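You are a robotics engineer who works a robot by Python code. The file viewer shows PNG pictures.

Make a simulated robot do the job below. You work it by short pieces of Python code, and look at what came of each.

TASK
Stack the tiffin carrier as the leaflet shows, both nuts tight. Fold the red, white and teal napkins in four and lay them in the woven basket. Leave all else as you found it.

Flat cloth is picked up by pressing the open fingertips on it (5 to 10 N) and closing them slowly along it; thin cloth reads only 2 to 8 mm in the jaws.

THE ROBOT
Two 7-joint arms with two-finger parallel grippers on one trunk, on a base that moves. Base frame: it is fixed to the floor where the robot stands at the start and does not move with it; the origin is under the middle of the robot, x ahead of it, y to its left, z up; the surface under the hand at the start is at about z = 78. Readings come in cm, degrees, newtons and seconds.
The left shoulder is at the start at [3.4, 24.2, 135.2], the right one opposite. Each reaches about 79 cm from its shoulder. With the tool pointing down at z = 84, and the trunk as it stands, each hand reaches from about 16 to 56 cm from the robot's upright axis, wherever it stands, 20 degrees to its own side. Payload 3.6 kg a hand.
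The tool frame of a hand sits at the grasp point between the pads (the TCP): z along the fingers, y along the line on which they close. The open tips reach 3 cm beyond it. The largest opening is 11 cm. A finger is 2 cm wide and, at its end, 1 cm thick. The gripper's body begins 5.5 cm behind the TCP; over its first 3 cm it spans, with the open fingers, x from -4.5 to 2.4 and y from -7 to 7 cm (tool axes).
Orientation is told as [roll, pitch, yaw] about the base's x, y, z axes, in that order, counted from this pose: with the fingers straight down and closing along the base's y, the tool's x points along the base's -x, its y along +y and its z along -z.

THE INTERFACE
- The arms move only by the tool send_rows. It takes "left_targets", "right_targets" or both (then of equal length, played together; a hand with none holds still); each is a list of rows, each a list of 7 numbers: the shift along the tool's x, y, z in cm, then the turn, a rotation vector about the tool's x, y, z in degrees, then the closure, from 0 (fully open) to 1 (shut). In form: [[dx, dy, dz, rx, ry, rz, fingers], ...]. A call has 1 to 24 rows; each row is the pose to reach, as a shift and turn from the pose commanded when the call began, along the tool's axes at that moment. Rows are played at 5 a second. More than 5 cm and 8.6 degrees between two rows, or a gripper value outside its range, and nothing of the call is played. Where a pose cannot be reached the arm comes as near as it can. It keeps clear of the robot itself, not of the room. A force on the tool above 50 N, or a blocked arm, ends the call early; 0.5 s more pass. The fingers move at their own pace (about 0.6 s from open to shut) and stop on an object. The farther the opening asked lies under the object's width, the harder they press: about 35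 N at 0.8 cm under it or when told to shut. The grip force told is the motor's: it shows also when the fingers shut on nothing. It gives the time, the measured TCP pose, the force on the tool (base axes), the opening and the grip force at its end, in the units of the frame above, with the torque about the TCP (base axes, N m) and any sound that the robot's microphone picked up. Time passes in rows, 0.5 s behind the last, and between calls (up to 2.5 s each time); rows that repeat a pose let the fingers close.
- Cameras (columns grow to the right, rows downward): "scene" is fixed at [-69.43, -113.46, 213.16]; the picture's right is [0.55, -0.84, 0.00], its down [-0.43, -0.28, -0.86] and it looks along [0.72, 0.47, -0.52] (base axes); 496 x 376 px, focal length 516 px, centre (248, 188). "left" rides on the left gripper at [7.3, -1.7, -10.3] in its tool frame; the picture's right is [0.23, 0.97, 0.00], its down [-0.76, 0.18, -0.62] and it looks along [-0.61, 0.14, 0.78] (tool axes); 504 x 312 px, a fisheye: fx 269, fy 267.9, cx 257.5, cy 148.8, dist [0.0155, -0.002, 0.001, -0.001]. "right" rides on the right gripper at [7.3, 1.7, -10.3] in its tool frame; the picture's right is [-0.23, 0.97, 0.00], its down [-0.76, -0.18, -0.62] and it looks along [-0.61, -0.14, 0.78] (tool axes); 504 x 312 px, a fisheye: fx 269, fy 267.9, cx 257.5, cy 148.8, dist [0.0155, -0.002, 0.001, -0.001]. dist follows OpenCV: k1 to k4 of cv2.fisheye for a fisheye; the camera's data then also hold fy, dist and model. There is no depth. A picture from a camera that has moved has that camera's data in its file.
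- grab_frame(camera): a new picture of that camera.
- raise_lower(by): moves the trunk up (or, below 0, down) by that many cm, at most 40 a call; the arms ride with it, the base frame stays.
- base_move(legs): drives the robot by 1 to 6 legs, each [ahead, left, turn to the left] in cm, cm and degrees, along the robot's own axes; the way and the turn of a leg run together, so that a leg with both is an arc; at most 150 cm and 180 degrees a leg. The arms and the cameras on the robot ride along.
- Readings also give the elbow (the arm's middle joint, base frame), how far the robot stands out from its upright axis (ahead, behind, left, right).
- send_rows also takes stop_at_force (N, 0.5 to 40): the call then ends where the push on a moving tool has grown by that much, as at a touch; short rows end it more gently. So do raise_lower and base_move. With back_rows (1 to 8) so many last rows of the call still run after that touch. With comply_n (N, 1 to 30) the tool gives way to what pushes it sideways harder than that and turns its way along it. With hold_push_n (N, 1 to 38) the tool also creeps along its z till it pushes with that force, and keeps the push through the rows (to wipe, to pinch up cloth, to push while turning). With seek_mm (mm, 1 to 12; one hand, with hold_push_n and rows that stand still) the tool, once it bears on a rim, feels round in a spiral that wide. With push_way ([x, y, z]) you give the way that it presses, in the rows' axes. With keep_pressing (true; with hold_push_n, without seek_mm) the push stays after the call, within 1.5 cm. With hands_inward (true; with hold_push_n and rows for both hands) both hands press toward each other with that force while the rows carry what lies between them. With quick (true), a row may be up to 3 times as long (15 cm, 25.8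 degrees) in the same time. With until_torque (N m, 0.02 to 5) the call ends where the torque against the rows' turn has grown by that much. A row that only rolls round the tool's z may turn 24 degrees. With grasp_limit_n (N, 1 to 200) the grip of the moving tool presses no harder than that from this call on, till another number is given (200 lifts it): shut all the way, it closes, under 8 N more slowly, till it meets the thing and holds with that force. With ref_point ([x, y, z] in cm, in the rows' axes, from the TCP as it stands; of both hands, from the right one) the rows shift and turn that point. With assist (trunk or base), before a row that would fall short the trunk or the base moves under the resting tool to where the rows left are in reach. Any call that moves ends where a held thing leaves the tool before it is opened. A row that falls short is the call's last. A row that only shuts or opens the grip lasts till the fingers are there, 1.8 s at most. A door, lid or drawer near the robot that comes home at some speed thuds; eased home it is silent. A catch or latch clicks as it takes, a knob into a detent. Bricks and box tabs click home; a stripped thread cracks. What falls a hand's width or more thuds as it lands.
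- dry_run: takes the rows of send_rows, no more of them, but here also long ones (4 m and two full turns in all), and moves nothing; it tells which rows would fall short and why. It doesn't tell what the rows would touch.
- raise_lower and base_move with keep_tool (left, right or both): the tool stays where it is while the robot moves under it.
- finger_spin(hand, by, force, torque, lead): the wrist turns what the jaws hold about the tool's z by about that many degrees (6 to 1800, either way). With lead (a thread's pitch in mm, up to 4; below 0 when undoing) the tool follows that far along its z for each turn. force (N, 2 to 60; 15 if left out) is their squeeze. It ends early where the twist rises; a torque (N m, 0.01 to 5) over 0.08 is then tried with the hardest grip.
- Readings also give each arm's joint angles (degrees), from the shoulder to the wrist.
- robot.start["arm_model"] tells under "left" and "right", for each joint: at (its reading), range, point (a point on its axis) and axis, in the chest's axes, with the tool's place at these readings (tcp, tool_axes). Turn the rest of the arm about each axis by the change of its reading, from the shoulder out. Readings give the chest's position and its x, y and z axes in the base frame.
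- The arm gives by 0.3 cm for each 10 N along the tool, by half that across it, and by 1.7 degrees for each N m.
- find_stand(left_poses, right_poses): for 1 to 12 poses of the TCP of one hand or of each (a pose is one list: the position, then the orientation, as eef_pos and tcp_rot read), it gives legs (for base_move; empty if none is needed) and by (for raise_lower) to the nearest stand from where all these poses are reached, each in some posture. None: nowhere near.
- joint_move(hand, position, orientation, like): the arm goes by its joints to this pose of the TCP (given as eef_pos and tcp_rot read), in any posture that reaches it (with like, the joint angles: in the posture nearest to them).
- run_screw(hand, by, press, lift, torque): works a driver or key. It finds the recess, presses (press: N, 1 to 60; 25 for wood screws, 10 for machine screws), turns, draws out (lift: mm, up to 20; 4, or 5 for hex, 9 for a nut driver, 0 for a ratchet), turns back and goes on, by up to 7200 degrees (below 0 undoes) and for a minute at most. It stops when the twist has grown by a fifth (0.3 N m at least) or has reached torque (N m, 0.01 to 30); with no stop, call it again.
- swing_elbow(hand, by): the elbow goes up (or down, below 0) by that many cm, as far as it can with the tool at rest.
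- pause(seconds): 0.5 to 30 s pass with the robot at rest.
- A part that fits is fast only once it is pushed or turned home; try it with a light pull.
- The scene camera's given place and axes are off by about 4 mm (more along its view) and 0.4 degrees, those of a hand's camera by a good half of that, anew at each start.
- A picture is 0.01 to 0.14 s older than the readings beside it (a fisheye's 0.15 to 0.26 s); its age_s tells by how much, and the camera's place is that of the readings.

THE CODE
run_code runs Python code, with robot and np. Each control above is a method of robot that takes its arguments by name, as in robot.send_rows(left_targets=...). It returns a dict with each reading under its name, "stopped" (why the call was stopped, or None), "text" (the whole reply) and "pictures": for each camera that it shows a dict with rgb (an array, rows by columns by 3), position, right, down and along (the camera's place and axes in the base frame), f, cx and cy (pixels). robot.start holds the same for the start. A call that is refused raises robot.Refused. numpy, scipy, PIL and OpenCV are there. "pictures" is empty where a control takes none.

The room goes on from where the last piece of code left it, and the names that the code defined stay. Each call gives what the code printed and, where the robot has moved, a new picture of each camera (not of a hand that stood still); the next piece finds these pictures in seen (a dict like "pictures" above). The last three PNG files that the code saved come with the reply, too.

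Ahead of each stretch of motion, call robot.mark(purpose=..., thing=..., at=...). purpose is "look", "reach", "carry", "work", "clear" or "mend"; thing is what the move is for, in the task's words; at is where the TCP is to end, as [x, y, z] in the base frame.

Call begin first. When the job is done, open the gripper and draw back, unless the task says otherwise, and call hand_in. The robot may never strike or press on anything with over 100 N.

Request:
begin()

```text
The code runs in /workdir/runs/start0.
time: 0.0
left_eef_pos: [41.21, -1.18, 145.39]
left_tcp_rot: [-0.2, 0.0, 0.2]
left_ft_force: [0.0, 0.0, 0.0]
left_torque: [0.0, 0.0, 0.0]
left_grip_width: 11.0
left_gripper_force: 0.1
left_joint angles: [135.4, 2.3, -99.2, 63.9, -94.0, 128.5, -163.0]
left_elbow: [26.61, 22.5, 156.21]
right_eef_pos: [34.21, -35.91, 136.56]
right_tcp_rot: [0.4, 0.2, 0.1]
right_ft_force: [0.0, 0.0, 0.0]
right_torque: [0.0, 0.0, 0.0]
right_grip_width: 11.0
right_gripper_force: 0.1
right_joint angles: [-4.4, 125.7, 23.9, 111.1, 163.9, -109.2, 65.9]
right_elbow: [8.29, -48.8, 153.9]
trunk travel left (down, up): [-46.6, 29.7]
robot x, y, heading: [-0.04, 0.22, -0.2]
stands out: [47.0, 27.0, 30.0, 57.0]
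chest position: [1.48, -0.03, 135.21]
chest axes: [[0.9992, 0.0, -0.0405], [0.0, 1.0, 0.0002], [0.0405, -0.0002, 0.9992]]
at 0 s; pictures: scene, right, left
```

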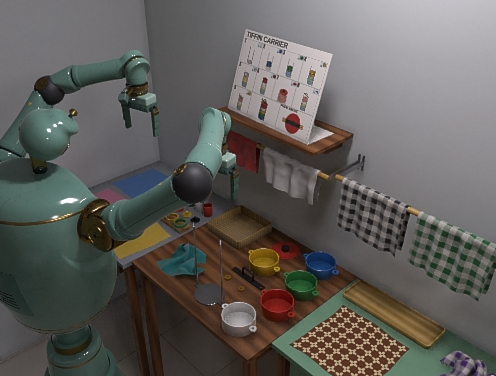

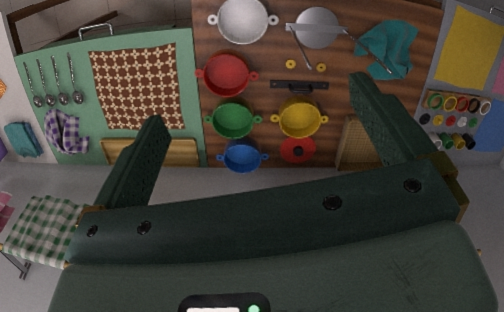

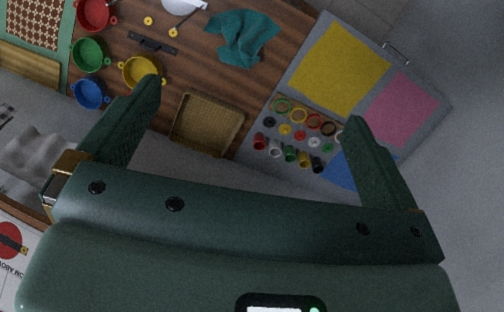

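```python
import numpy as np, cv2, json
from PIL import Image
print(robot.start.keys())
for k,v in robot.start['pictures'].items():
    print(k,{a:(b if a!='rgb' else b.shape) for a,b in v.items()})
print(json.dumps(robot.start['arm_model'],default=lambda x:x.tolist()))
def up(rgb,name,box=None,s=3):
    im=Image.fromarray(np.asarray(rgb).astype(np.uint8))
    if box: im=im.crop(box)
    im=im.resize((int(im.width*s),int(im.height*s)),Image.BICUBIC); im.save(name)
P0=robot.start['pictures']
up(P0['scene']['rgb'],'a.png',(210,15,360,160),7)
up(P0['scene']['rgb'],'b.png',(120,120,400,376),4)
up(P0['right']['rgb'],'c.png',(170,0,450,190),5)
```

```text
dict_keys(['stopped', 'text', 'time', 'left_eef_pos', 'left_tcp_rot', 'left_ft_force', 'left_torque', 'left_grip_width', 'left_gripper_force', 'left_joint angles', 'left_elbow', 'right_eef_pos', 'right_tcp_rot', 'right_ft_force', 'right_torque', 'right_grip_width', 'right_gripper_force', 'right_joint angles', 'right_elbow', 'trunk travel left (down, up)', 'robot x, y, heading', 'stands out', 'chest position', 'chest axes', 'pictures', 'arm_model'])
scene {'position': array([ -69.43, -113.46,  213.16]), 'right': array([ 0.5468, -0.8373,  0.    ]), 'down': array([-0.4334, -0.283 , -0.8556]), 'along': array([ 0.7164,  0.4678, -0.5177]), 'f': 516.5, 'cx': 248.0, 'cy': 188.0, 'age_s': 0.022, 'rgb': (376, 496, 3)}
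right {'position': array([ 26.94, -34.26, 146.88]), 'right': array([0.2256, 0.9742, 0.0052]), 'down': array([ 0.7648, -0.1805,  0.6185]), 'along': array([ 0.6035, -0.1355, -0.7857]), 'f': 269.0, 'cx': 257.5, 'cy': 148.8, 'fy': 267.9, 'dist': array([ 0.0155, -0.002 ,  0.001 , -0.001 ]), 'model': 'fisheye', 'age_s': 0.233, 'rgb': (312, 504, 3)}
left {'position': array([ 33.93,  -2.89, 155.74]), 'right': array([-0.2305,  0.973 , -0.0037]), 'down': array([0.7612, 0.1827, 0.6222]), 'along': array([ 0.6061,  0.1407, -0.7829]), 'f': 269.0, 'cx': 257.5, 'cy': 148.8, 'fy': 267.9, 'dist': array([ 0.0155, -0.002 ,  0.001 , -0.001 ]), 'model': 'fisheye', 'age_s': 0.237, 'rgb': (312, 504, 3)}
{"left": {"at": [135.36, 2.3, -99.16, 63.88, -94.01, 128.51, -163.01], "range": [[-66.0, 170.0], [-23.0, 147.0], [-147.0, 147.0], [2.0, 144.0], [-164.0, 164.0], [-164.0, 164.0], [-172.0, 172.0]], "point": [[1.95, 17.39, 0.02], [1.95, 24.2, 0.02], [8.52, 24.57, 6.68], [24.26, 22.57, 21.97], [29.93, 15.95, 26.13], [38.46, -1.05, 30.8], [38.68, -1.08, 25.3]], "axis": [[0.0, -1.0, 0.0002], [-0.7118, 0.0001, 0.7024], [-0.7018, -0.0402, -0.7113], [0.6983, 0.1589, -0.698], [-0.4356, 0.868, -0.2382], [0.2305, 0.8308, 0.5065], [-0.0406, 0.0041, 0.9992]], "slides": [false, false, false, false, false, false, false], "tcp": [39.23, -1.13, 11.81], "tool_axes": [[-0.9992, -0.0027, -0.0406], [-0.0025, 1.0, -0.0042], [0.0406, -0.0041, -0.9992]]}, "right": {"at": [-4.38, 125.73, 23.87, 111.09, 163.89, -109.2, 65.92], "range": [[-66.0, 170.0], [-23.0, 147.0], [-147.0, 147.0], [2.0, 144.0], [-164.0, 164.0], [-164.0, 164.0], [-172.0, 172.0]], "point": [[1.95, -17.34, 0.03], [1.95, -24.15, 0.03], [2.37, -31.74, 5.48], [6.07, -48.78, 18.95], [15.08, -46.02, 21.09], [31.88, -35.98, 21.7], [32.09, -35.94, 16.2]], "axis":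 [[0.0, -1.0, 0.0002], [-0.9971, 0.0, 0.0761], [0.0444, -0.8117, 0.5824], [-0.347, 0.5341, 0.7709], [0.8581, 0.5126, 0.031], [0.8088, -0.3495, -0.473], [0.0367, 0.0062, -0.9993]], "slides": [false, false, false, false, false, false, false], "tcp": [32.58, -35.86, 2.71], "tool_axes": [[-0.9993, -0.0009, -0.0367], [-0.0011, 1.0, 0.0061], [0.0367, 0.0062, -0.9993]]}}
at 0 s; pictures: a.png, b.png, c.png
```

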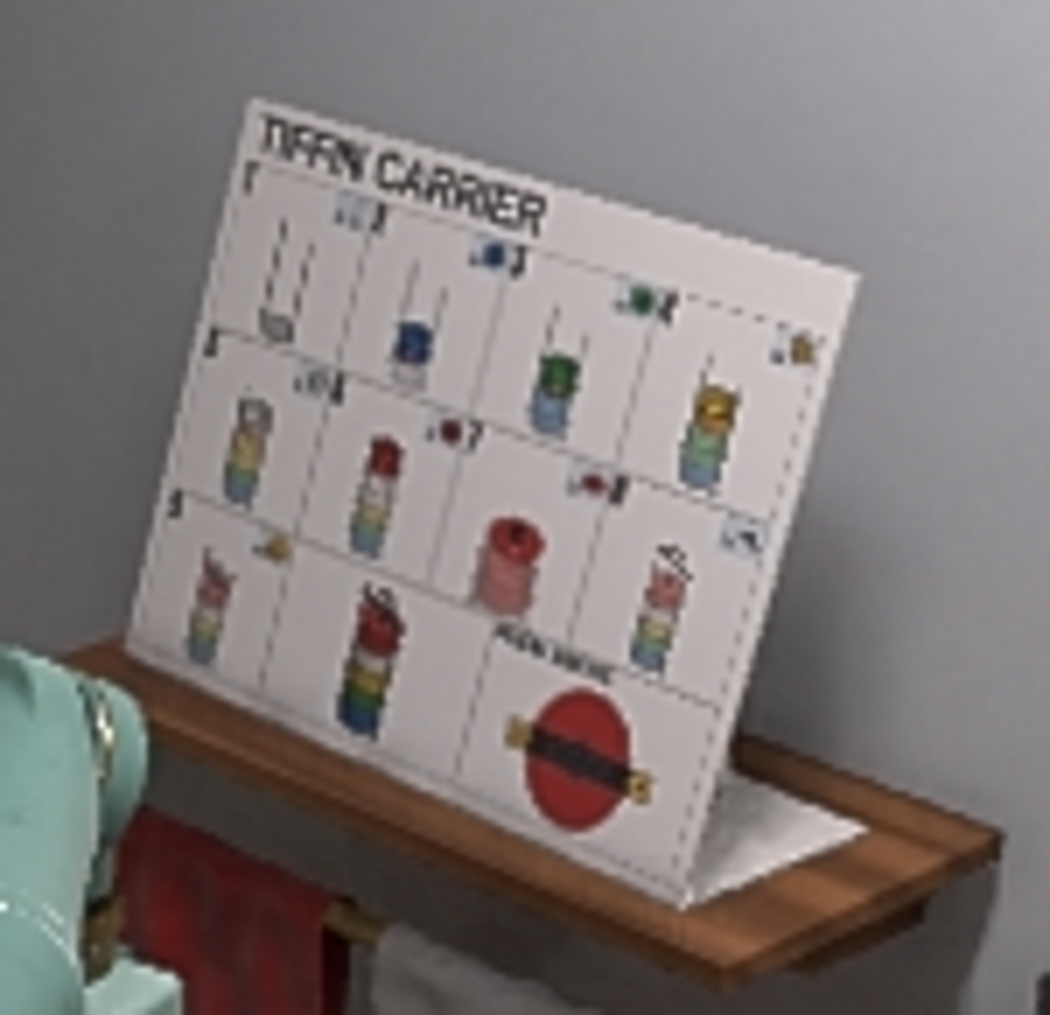

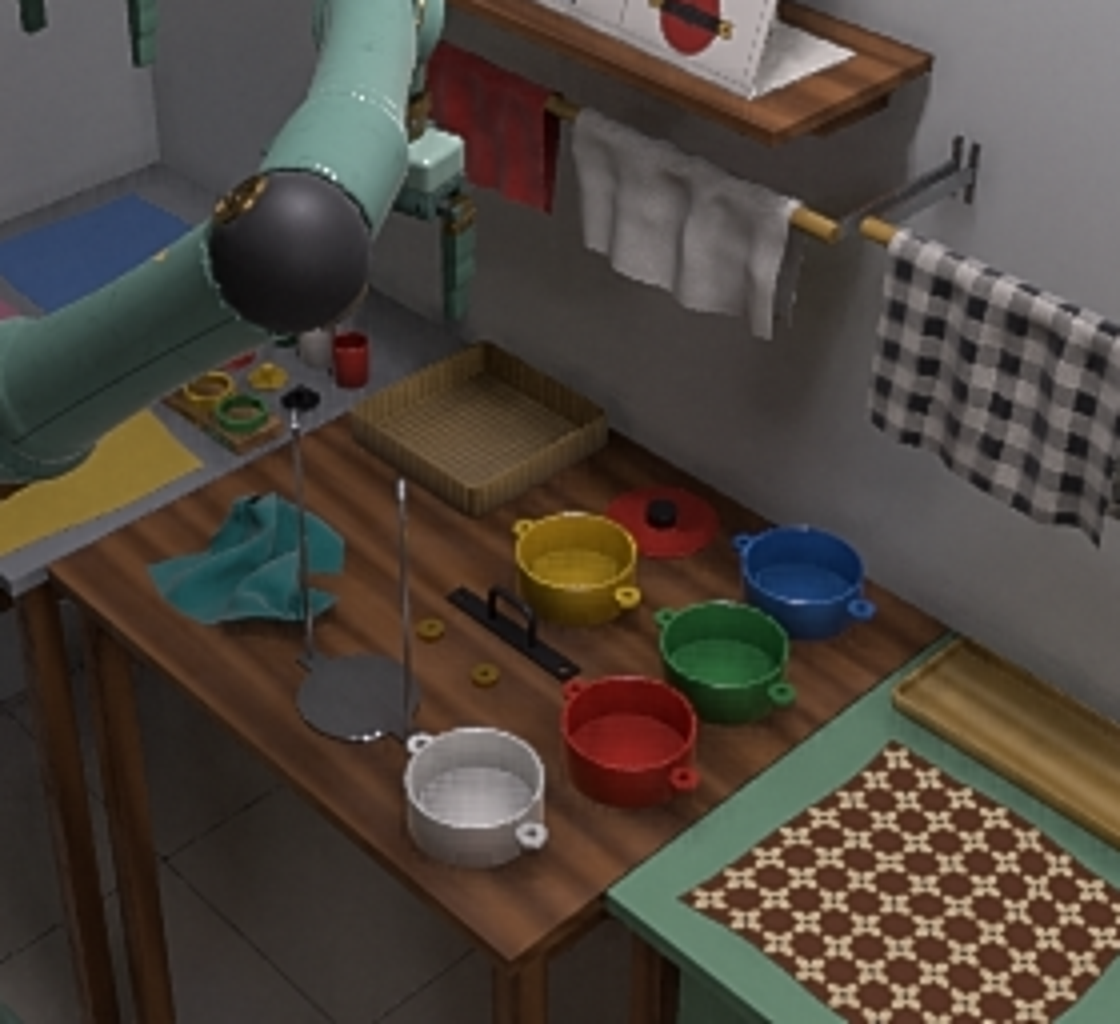

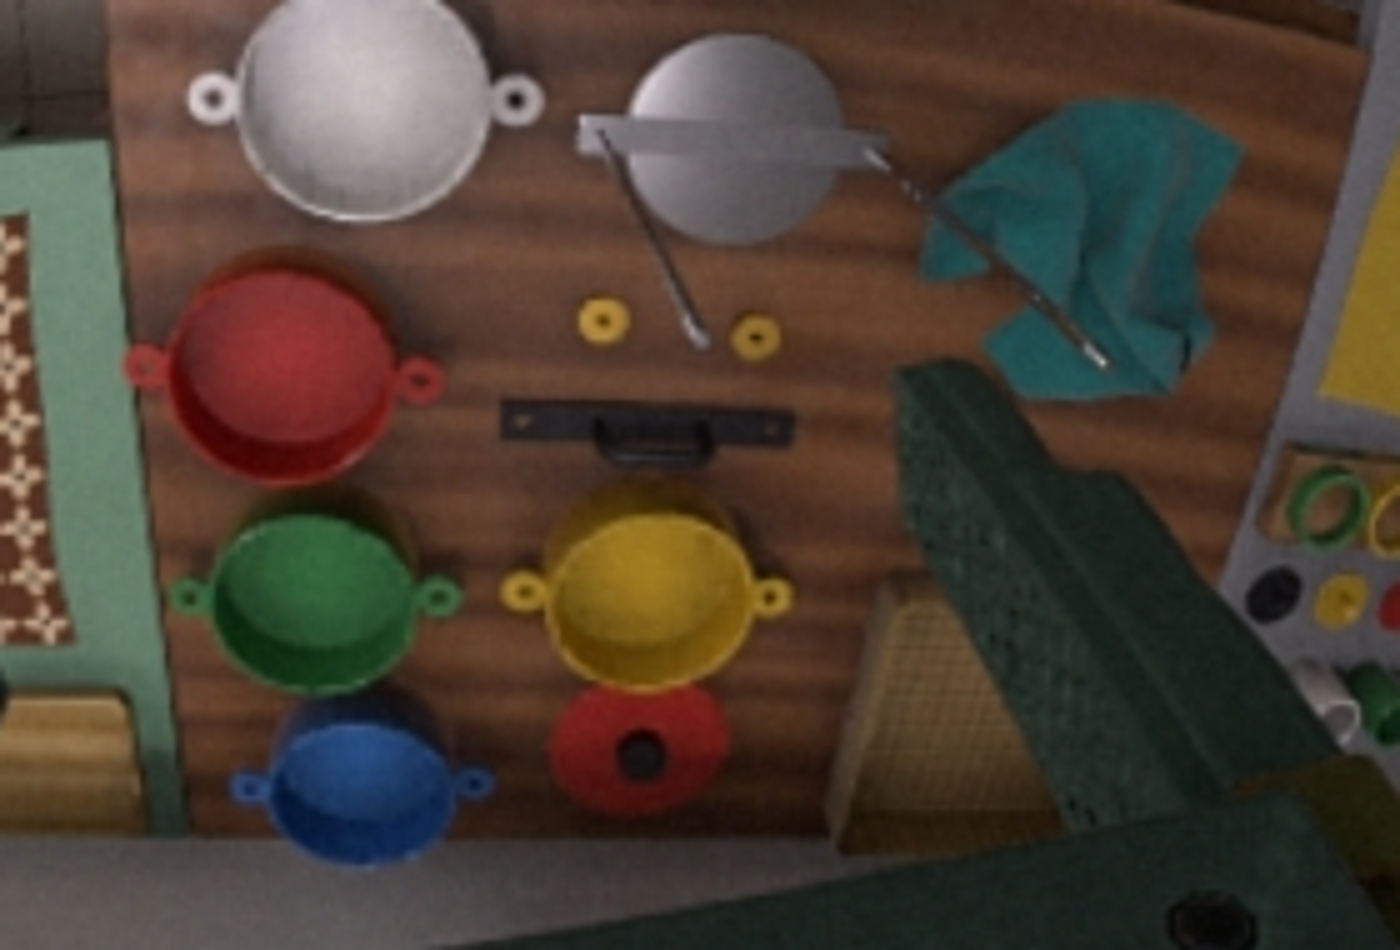

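```python
from scipy.spatial.transform import Rotation as Rot
def grab(cam,n=1):
    fs=[robot.grab_frame(camera=cam) for i in range(n)]
    p=dict(fs[-1]['pictures'][cam])
    p['rgb']=np.mean([f['pictures'][cam]['rgb'].astype(float) for f in fs],0)
    return p
r=robot.grab_frame(camera='scene'); print(r['text'])
S0=grab('scene',8); R0=grab('right',8); L0=grab('left',8)
def up(rgb,name,box=None,s=3,g=1.0,grid=0):
    a=np.asarray(rgb).astype(np.float32)
    if box is None: box=(0,0,a.shape[1],a.shape[0])
    a=a[box[1]:box[3],box[0]:box[2]]
    a=cv2.resize(a,None,fx=s,fy=s,interpolation=cv2.INTER_CUBIC)
    a=np.ascontiguousarray((np.clip(a/255,0,1)**g*255).astype(np.uint8))
    if grid:
        for u in range((box[0]//grid+1)*grid,box[2],grid):
            x=int((u-box[0]+.5)*s); cv2.line(a,(x,0),(x,8),(255,255,0),1); cv2.putText(a,str(u),(x-12,20),0,.4,(255,255,0),1)
        for v in range((box[1]//grid+1)*grid,box[3],grid):
            y=int((v-box[1]+.5)*s); cv2.line(a,(0,y),(8,y),(255,255,0),1); cv2.putText(a,str(v),(10,y+4),0,.4,(255,255,0),1)
    Image.fromarray(a).save(name); return a
src=np.float32([[245.8,28.8],[332.8,54],[307.5,144],[228,108]]); dst=np.float32([[20,20],[1180,20],[1180,900],[20,900]])
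H=cv2.getPerspectiveTransform(src,dst)
w=cv2.warpPerspective(S0['rgb'].astype(np.float32),H,(1200,920),flags=cv2.INTER_CUBIC)
up(w,'a.png',s=1,g=.8)
up(L0['rgb'],'b.png',s=3,g=.7)
up(S0['rgb'],'c.png',s=3,g=.7,grid=20)
```

```text
taken
at 0 s; pictures: a.png, b.png, c.png
```

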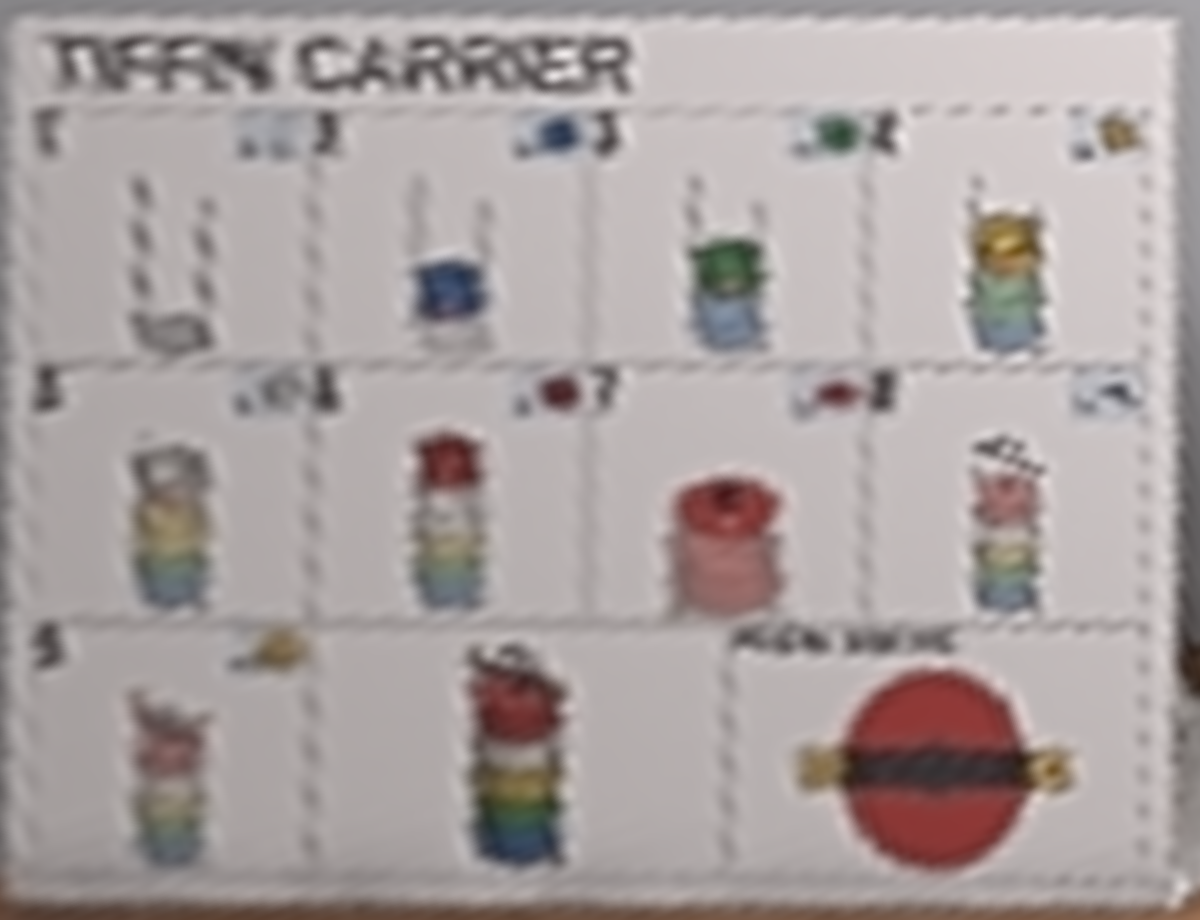

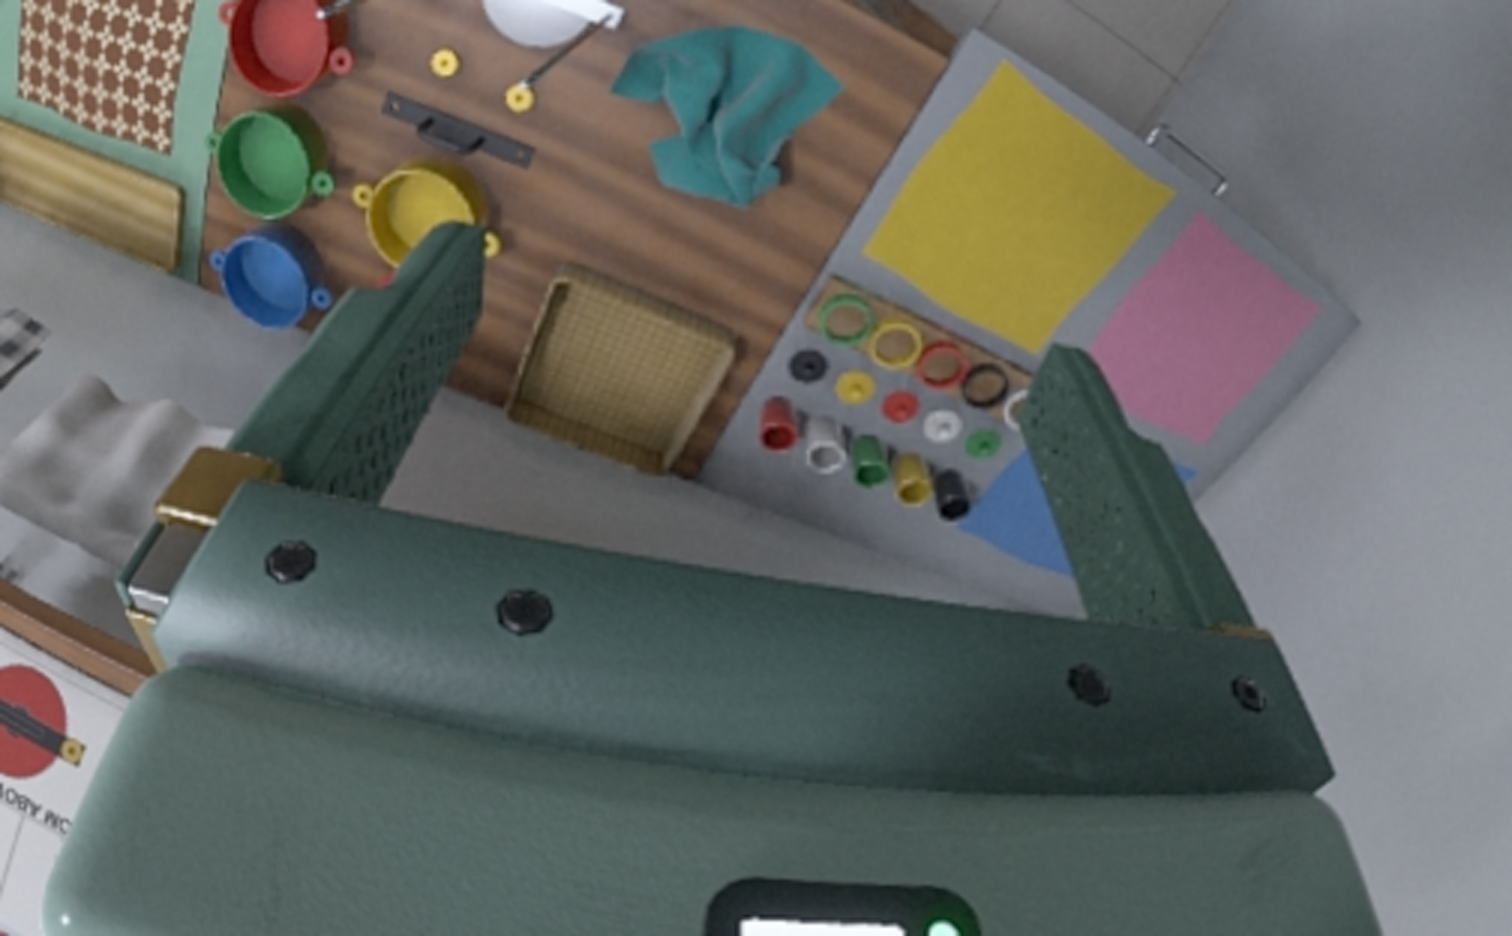

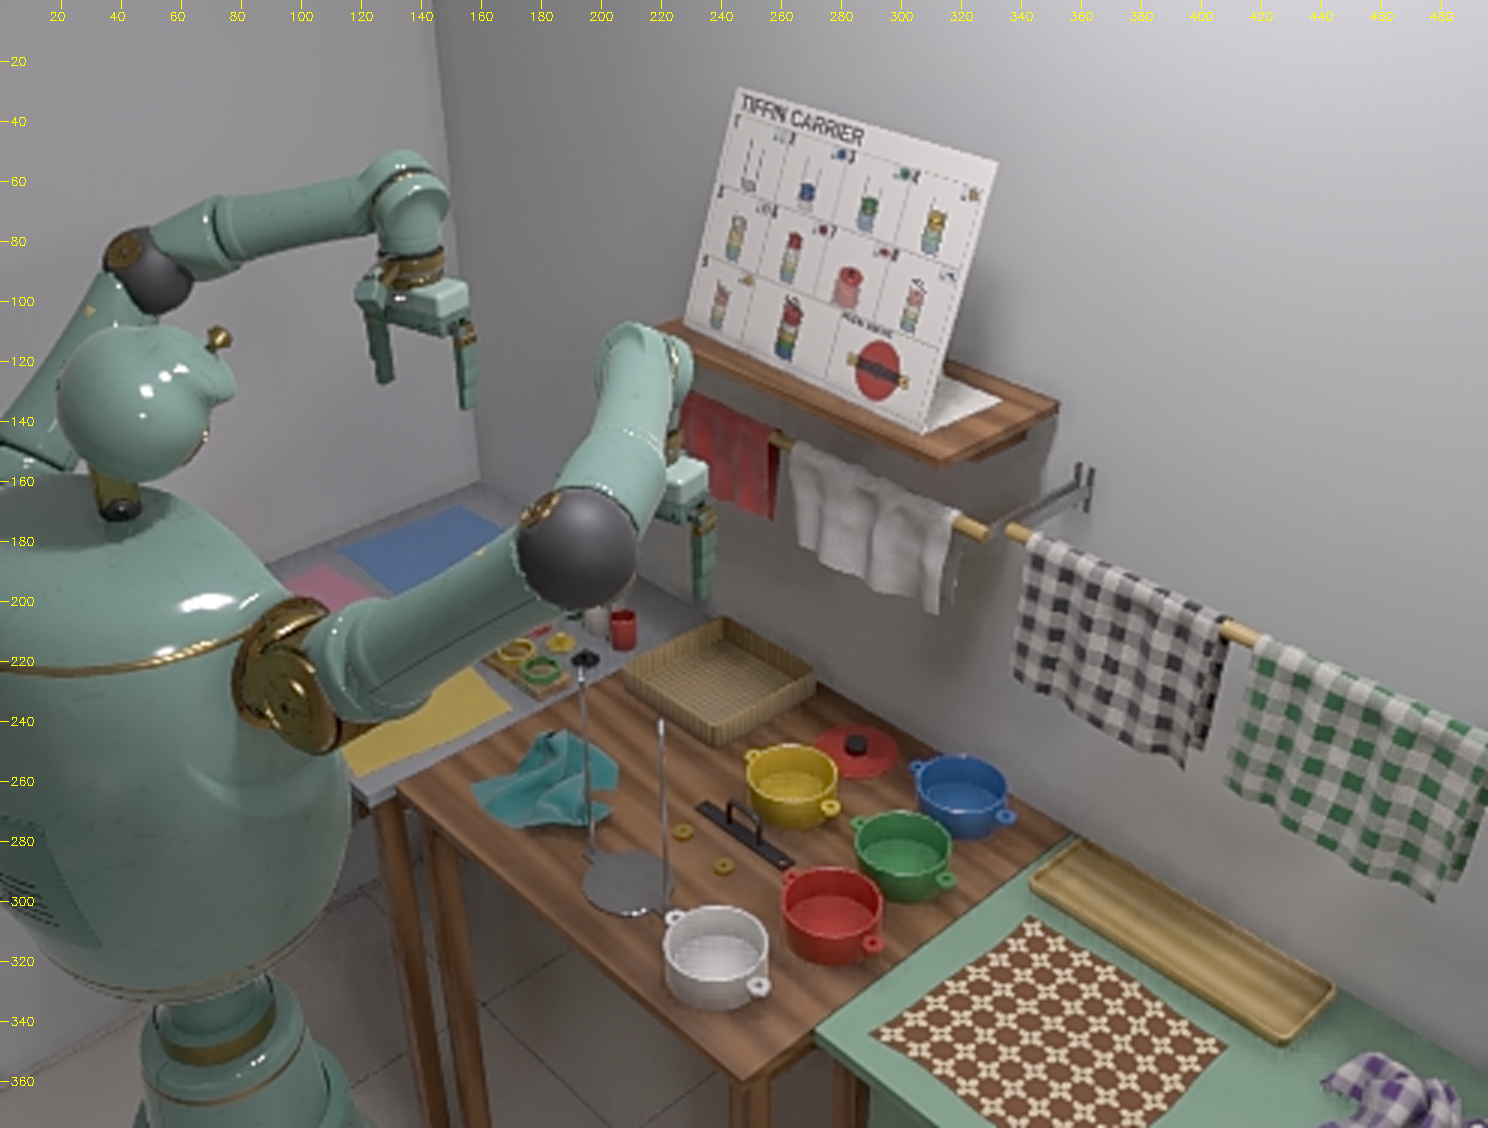

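```python
def camR(p): 
    M=np.array([p['right'],p['down'],p['along']],float).T
    U,_,Vt=np.linalg.svd(M); return U@Vt
def proj(p,X):
    X=np.asarray(X,float); c=(X-np.asarray(p['position']))@camR(p)
    if p.get('model')=='fisheye':
        r=np.hypot(c[...,0],c[...,1])+1e-12; th=np.arctan2(r,c[...,2]); k=p['dist']
        td=th*(1+k[0]*th**2+k[1]*th**4+k[2]*th**6+k[3]*th**8)
        return np.stack([p['cx']+p['f']*td*c[...,0]/r,p['cy']+p['fy']*td*c[...,1]/r],-1)
    return np.stack([p['cx']+p['f']*c[...,0]/c[...,2],p['cy']+p['f']*c[...,1]/c[...,2]],-1)
def ray(p,uv):
    uv=np.asarray(uv,float)
    x=(uv[...,0]-p['cx'])/p['f']; y=(uv[...,1]-p['cy'])/p.get('fy',p['f'])
    if p.get('model')=='fisheye':
        td=np.hypot(x,y)+1e-12; th=td.copy(); k=p['dist']
        for i in range(12): th=td/(1+k[0]*th**2+k[1]*th**4+k[2]*th**6+k[3]*th**8)
        c=np.stack([np.sin(th)*x/td,np.sin(th)*y/td,np.cos(th)],-1)
    else:
        c=np.stack([x,y,np.ones_like(x)],-1); c/=np.linalg.norm(c,axis=-1,keepdims=True)
    return c@camR(p).T
def onz(p,uv,z,ax=2):
    d=ray(p,uv); o=np.asarray(p['position']); t=(z-o[ax])/d[...,ax]; return o+d*t[...,None]
def tri(*obs):
    A=np.zeros((3,3)); b=np.zeros(3)
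    for p,uv in obs:
        d=ray(p,uv); M=np.eye(3)-np.outer(d,d); A+=M; b+=M@np.asarray(p['position'])
    X=np.linalg.solve(A,b); return X.round(2),[np.round(proj(p,X)-uv,1).tolist() for p,uv in obs]
def ortho(p,z,xr,yr,s=10,name=None,g=.75,grid=5):
    # picture: up = +x, left = +y
    xs=np.arange(xr[1],xr[0],-1/s); ys=np.arange(yr[1],yr[0],-1/s)
    X,Y=np.meshgrid(xs,ys,indexing='ij'); uv=proj(p,np.stack([X,Y,np.full_like(X,z)],-1)).astype(np.float32)
    a=cv2.remap(np.asarray(p['rgb']).astype(np.float32),uv[...,0],uv[...,1],cv2.INTER_CUBIC)
    a=np.ascontiguousarray((np.clip(a/255,0,1)**g*255).astype(np.uint8))
    if grid:
        b=a.copy()
        for x in np.arange(np.ceil(xr[0]/grid)*grid,xr[1],grid):
            i=int(round((xr[1]-x)*s)); cv2.line(b,(0,i),(a.shape[1],i),(255,255,255),1); cv2.putText(a,'%g'%x,(2,i-2),0,.42,(255,255,0),1);cv2.putText(b,'%g'%x,(2,i-2),0,.42,(255,255,0),1)
        for y in np.arange(np.ceil(yr[0]/grid)*grid,yr[1],grid):
            j=int(round((yr[1]-y)*s)); cv2.line(b,(j,0),(j,a.shape[0]),(255,255,255),1); cv2.putText(a,'%g'%y,(j+2,12),0,.42,(255,255,0),1);cv2.putText(b,'%g'%y,(j+2,12),0,.42,(255,255,0),1)
        a=cv2.addWeighted(a,.75,b,.25,0)
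    if name: Image.fromarray(a).save(name)
    return a
ortho(S0,78,(15,95),(-70,50),11,'a.png');ortho(R0,78,(15,95),(-70,50),11,'b.png');ortho(L0,78,(15,95),(-70,50),11,'c.png')
```

```text
at 0 s; pictures: a.png, b.png, c.png
```

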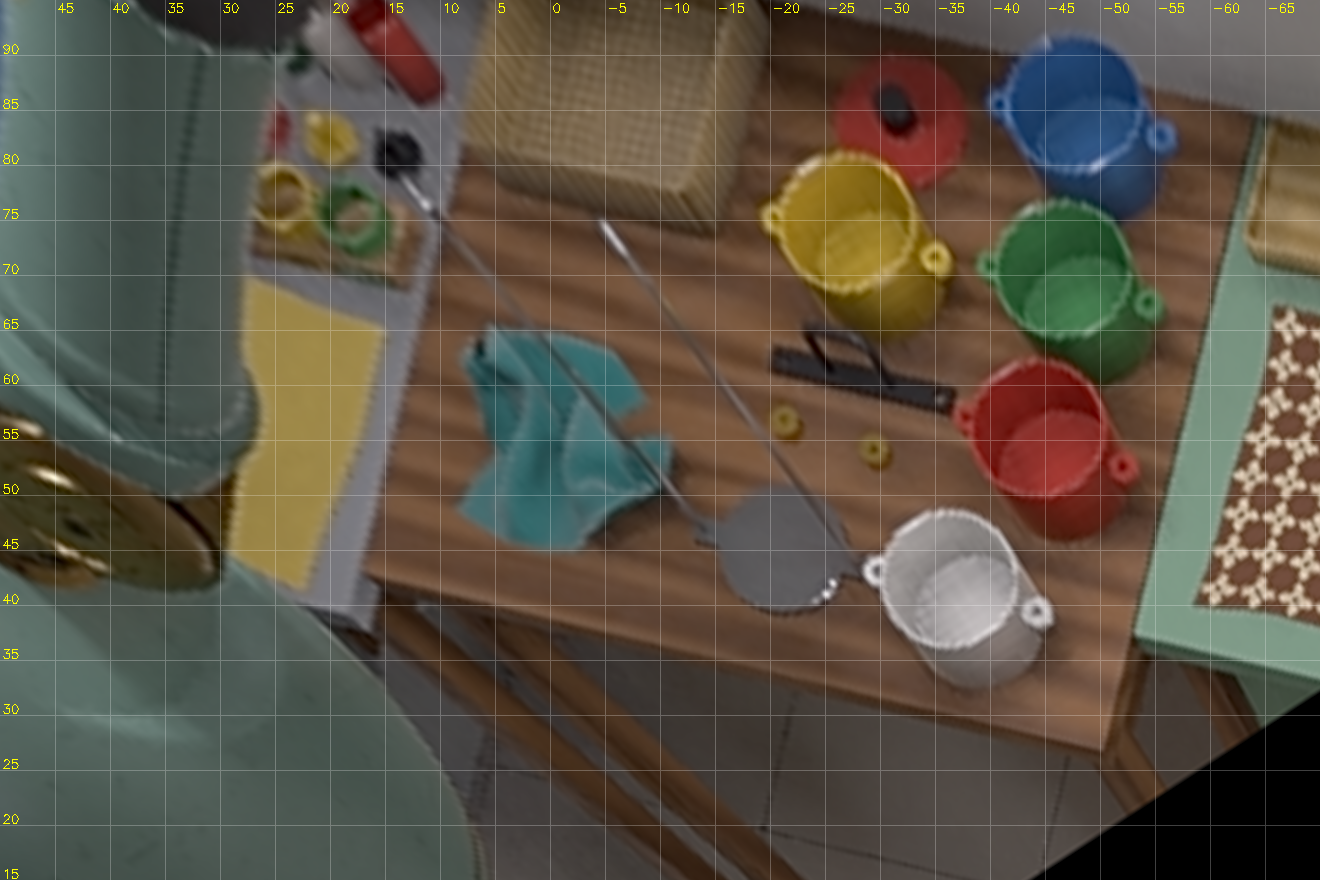

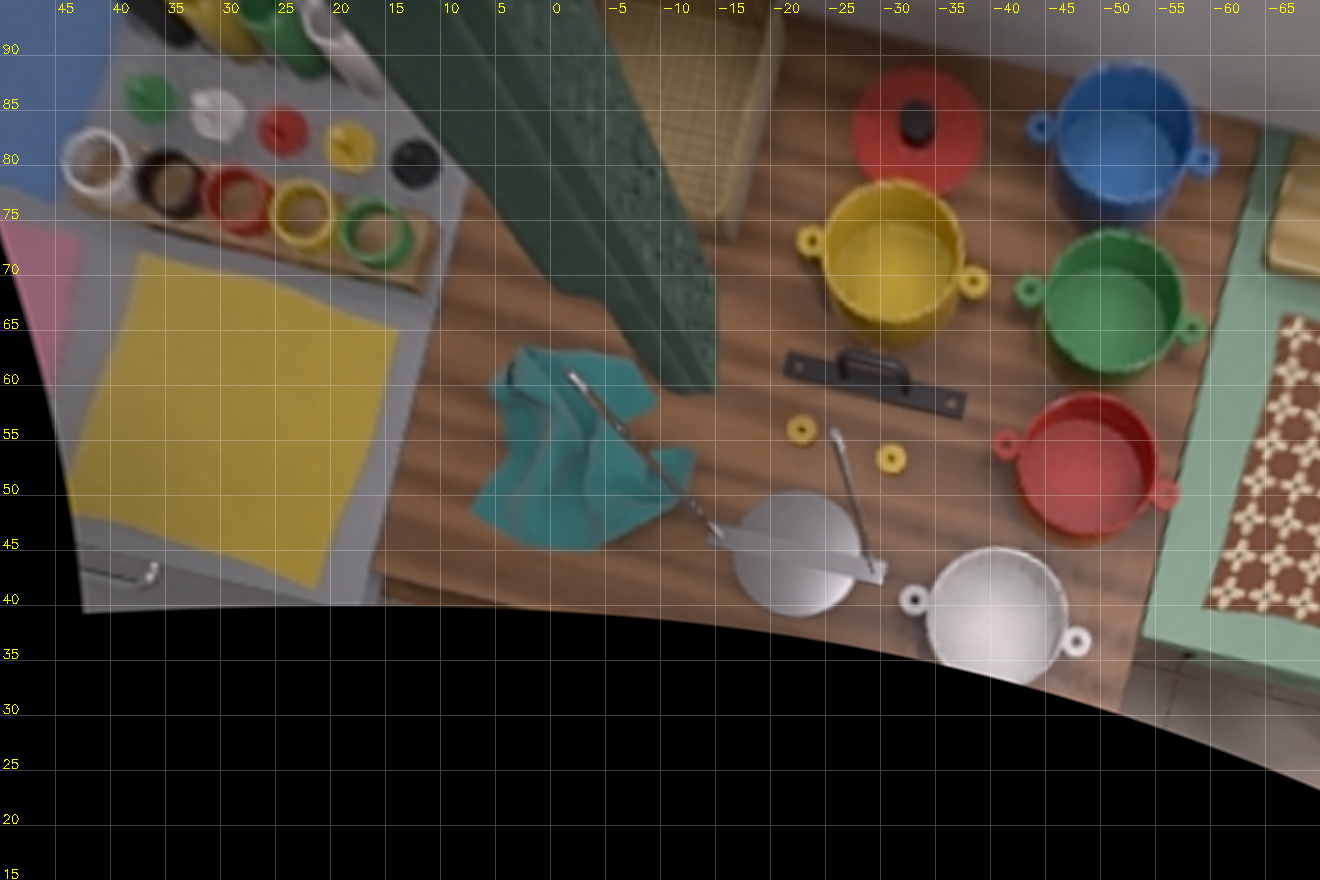

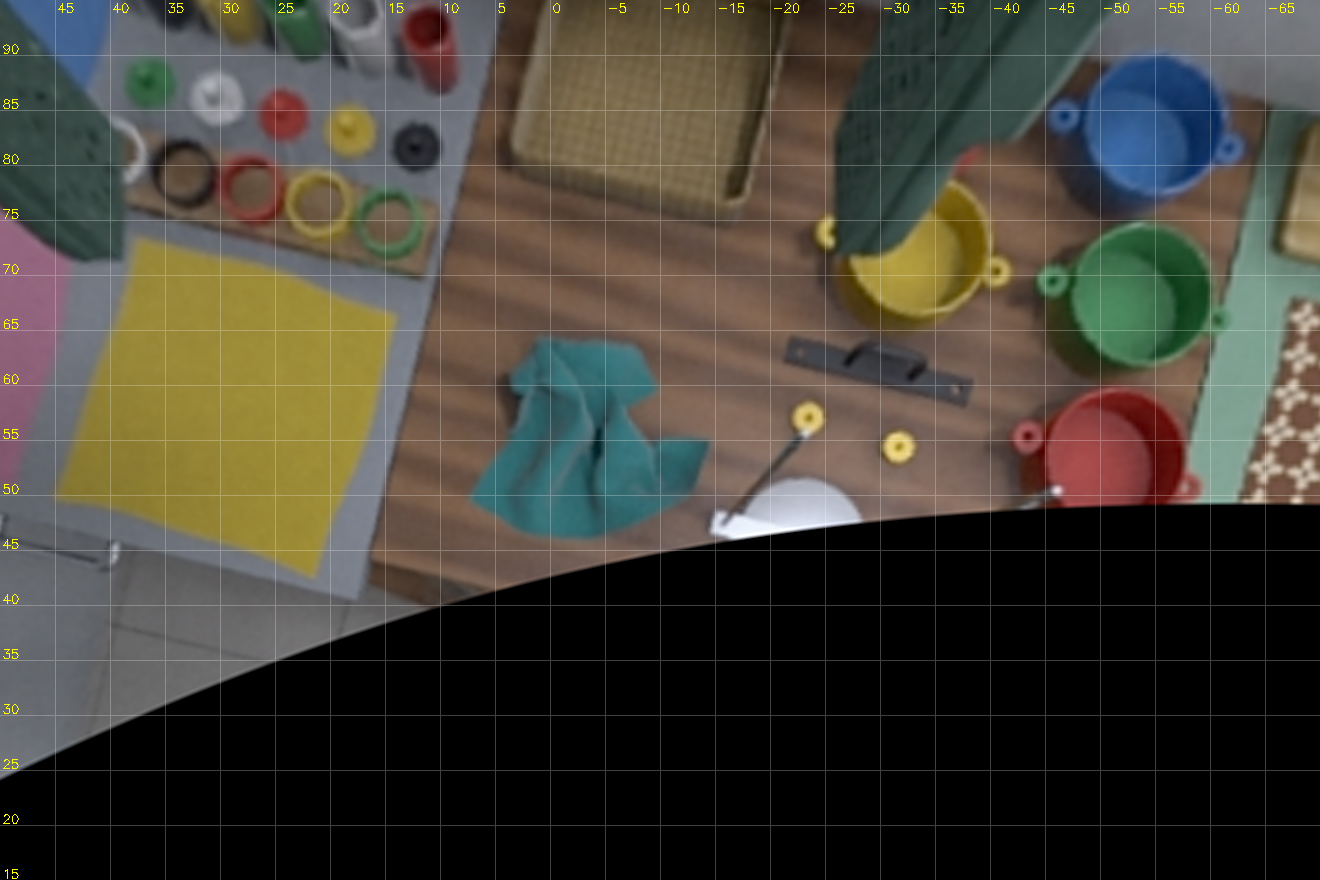

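```python
def o2p(p,z,xr,yr,s,px):  # ortho px -> image px
    return proj(p,[xr[1]-px[1]/s,yr[1]-px[0]/s,z])
f=lambda p,px:(p,o2p(p,78,(15,95),(-70,50),11,px))
pts={
'rodL top':[f(S0,(402,176)),f(R0,(569,370)),f(L0,(810,429))],
'rodR top':[f(S0,(603,222)),f(R0,(835,430)),f(L0,(1059,490))],
'rodL bot':[f(S0,(709,532)),f(R0,(722,537)),f(L0,(724,523))],
'rodR bot':[f(S0,(860,574)),f(R0,(873,572))],
'nutL':[f(S0,(785,420)),f(R0,(802,429)),f(L0,(808,417))],
'nutR':[f(S0,(874,450)),f(R0,(891,458)),f(L0,(899,447))],
'blueL':[f(S0,(998,104)),f(R0,(1041,127)),f(L0,(1064,116))],
'blueR':[f(S0,(1161,135)),f(R0,(1205,158)),f(L0,(1228,147))],
'greenL':[f(S0,(989,266)),f(R0,(1029,290)),f(L0,(1052,281))],
'greenR':[f(S0,(1149,302)),f(R0,(1191,328)),f(L0,(1217,319))],
'yelL':[f(S0,(772,218)),f(R0,(811,241)),f(L0,(831,232))],
'yelR':[f(S0,(935,257)),f(R0,(974,282)),f(L0,(996,271))],
'redL':[f(S0,(965,416)),f(R0,(1005,444)),f(L0,(1028,436))],
'redR':[f(S0,(1123,465)),f(R0,(1166,494)),f(L0,(1188,487))],
'whL':[f(S0,(876,570)),f(R0,(914,600))],
'whR':[f(S0,(1037,611)),f(R0,(1076,641))],
'barL':[f(R0,(798,366)),f(L0,(800,352))],
'barR':[f(S0,(942,398)),f(R0,(951,403)),f(L0,(956,391))],
'knob':[f(S0,(890,100)),f(R0,(917,117))],
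'tabFL':[f(S0,(368,575)),f(R0,(374,570)),f(L0,(369,556))],
'greenFL':[f(S0,(1136,634)),f(R0,(1143,634))],
'yelnapFR':[f(S0,(303,590)),f(R0,(317,590)),f(L0,(316,578))],
'yelnapBR':[f(S0,(385,329)),f(R0,(399,331)),f(L0,(397,315))],
'tealcorner':[f(S0,(458,509)),f(R0,(472,510)),f(L0,(471,497))],
}
for k,v in pts.items(): print(k,*tri(*v))
up(R0['rgb'],'a.png',s=3,g=.7,grid=20)
up(S0['rgb'],'b.png',(210,100,420,260),s=7,g=.7,grid=10)
up(L0['rgb'],'c.png',(0,80,140,300),s=5,g=.7,grid=10)
```

```text
rodL top [ 46.7  -15.32 107.93] [[2.5, -0.2], [2.8, 1.2], [2.2, -3.9]]
rodR top [ 43.45 -29.25 107.97] [[1.9, -0.6], [2.0, 0.5], [1.5, -3.1]]
rodL bot [ 46.47 -15.46  78.66] [[1.7, -0.1], [1.5, 1.5], [1.4, -2.8]]
rodR bot [ 42.44 -29.08  78.91] [[1.3, -0.3], [1.1, -1.5]]
nutL [ 55.8  -22.83  79.56] [[1.5, -0.2], [1.4, 1.3], [1.0, -2.6]]
nutR [ 53.1  -30.83  79.67] [[1.5, -0.5], [1.2, 1.1], [1.1, -2.6]]
blueL [ 80.17 -43.65  82.99] [[0.9, -0.3], [1.3, 1.8], [0.5, -2.6]]
blueR [ 77.76 -57.73  82.7 ] [[0.8, -0.3], [1.0, 1.8], [0.5, -2.4]]
greenL [ 66.35 -42.72  82.75] [[1.1, -0.5], [1.1, 1.6], [0.8, -2.6]]
greenR [ 63.15 -56.65  82.75] [[0.8, -0.5], [0.6, 1.8], [0.9, -2.5]]
yelL [ 70.43 -23.97  82.88] [[1.5, -0.2], [1.9, 1.4], [0.6, -2.8]]
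yelR [ 67.16 -38.    82.7 ] [[1.2, -0.3], [1.4, 1.9], [0.7, -2.9]]
redL [ 53.19 -40.68  82.78] [[1.3, -0.5], [1.2, 1.5], [0.9, -2.7]]
redR [ 48.96 -54.41  82.65] [[1.1, -0.5], [1.0, 1.4], [0.8, -2.4]]
whL [ 39.25 -32.95  83.02] [[0.9, -0.2], [0.8, -1.1]]
whR [ 35.91 -46.76  82.63] [[0.6, -0.2], [0.4, -0.8]]
barL [ 62.54 -22.6   77.64] [[-0.2, 2.0], [0.9, -1.7]]
barR [ 58.45 -36.3   78.79] [[1.0, -0.4], [0.8, 1.3], [0.9, -2.2]]
knob [ 81.   -33.45  82.16] [[-0.2, 0.2], [-0.1, 0.3]]
tabFL [43.89 17.08 76.83] [[1.4, 0.2], [0.6, 1.4], [1.8, -1.9]]
greenFL [ 37.13 -53.61  78.54] [[0.5, -0.2], [0.3, -0.7]]
yelnapFR [41.76 21.78 77.75] [[1.9, 0.5], [1.0, 1.1], [2.1, -1.8]]
yelnapBR [65.39 14.19 78.09] [[1.9, 0.1], [1.2, 1.3], [1.7, -2.4]]
tealcorner [49.    7.5  78.09] [[2.0, 0.2], [1.3, 1.2], [1.8, -2.3]]
at 0 s; pictures: a.png, b.png, c.png
```

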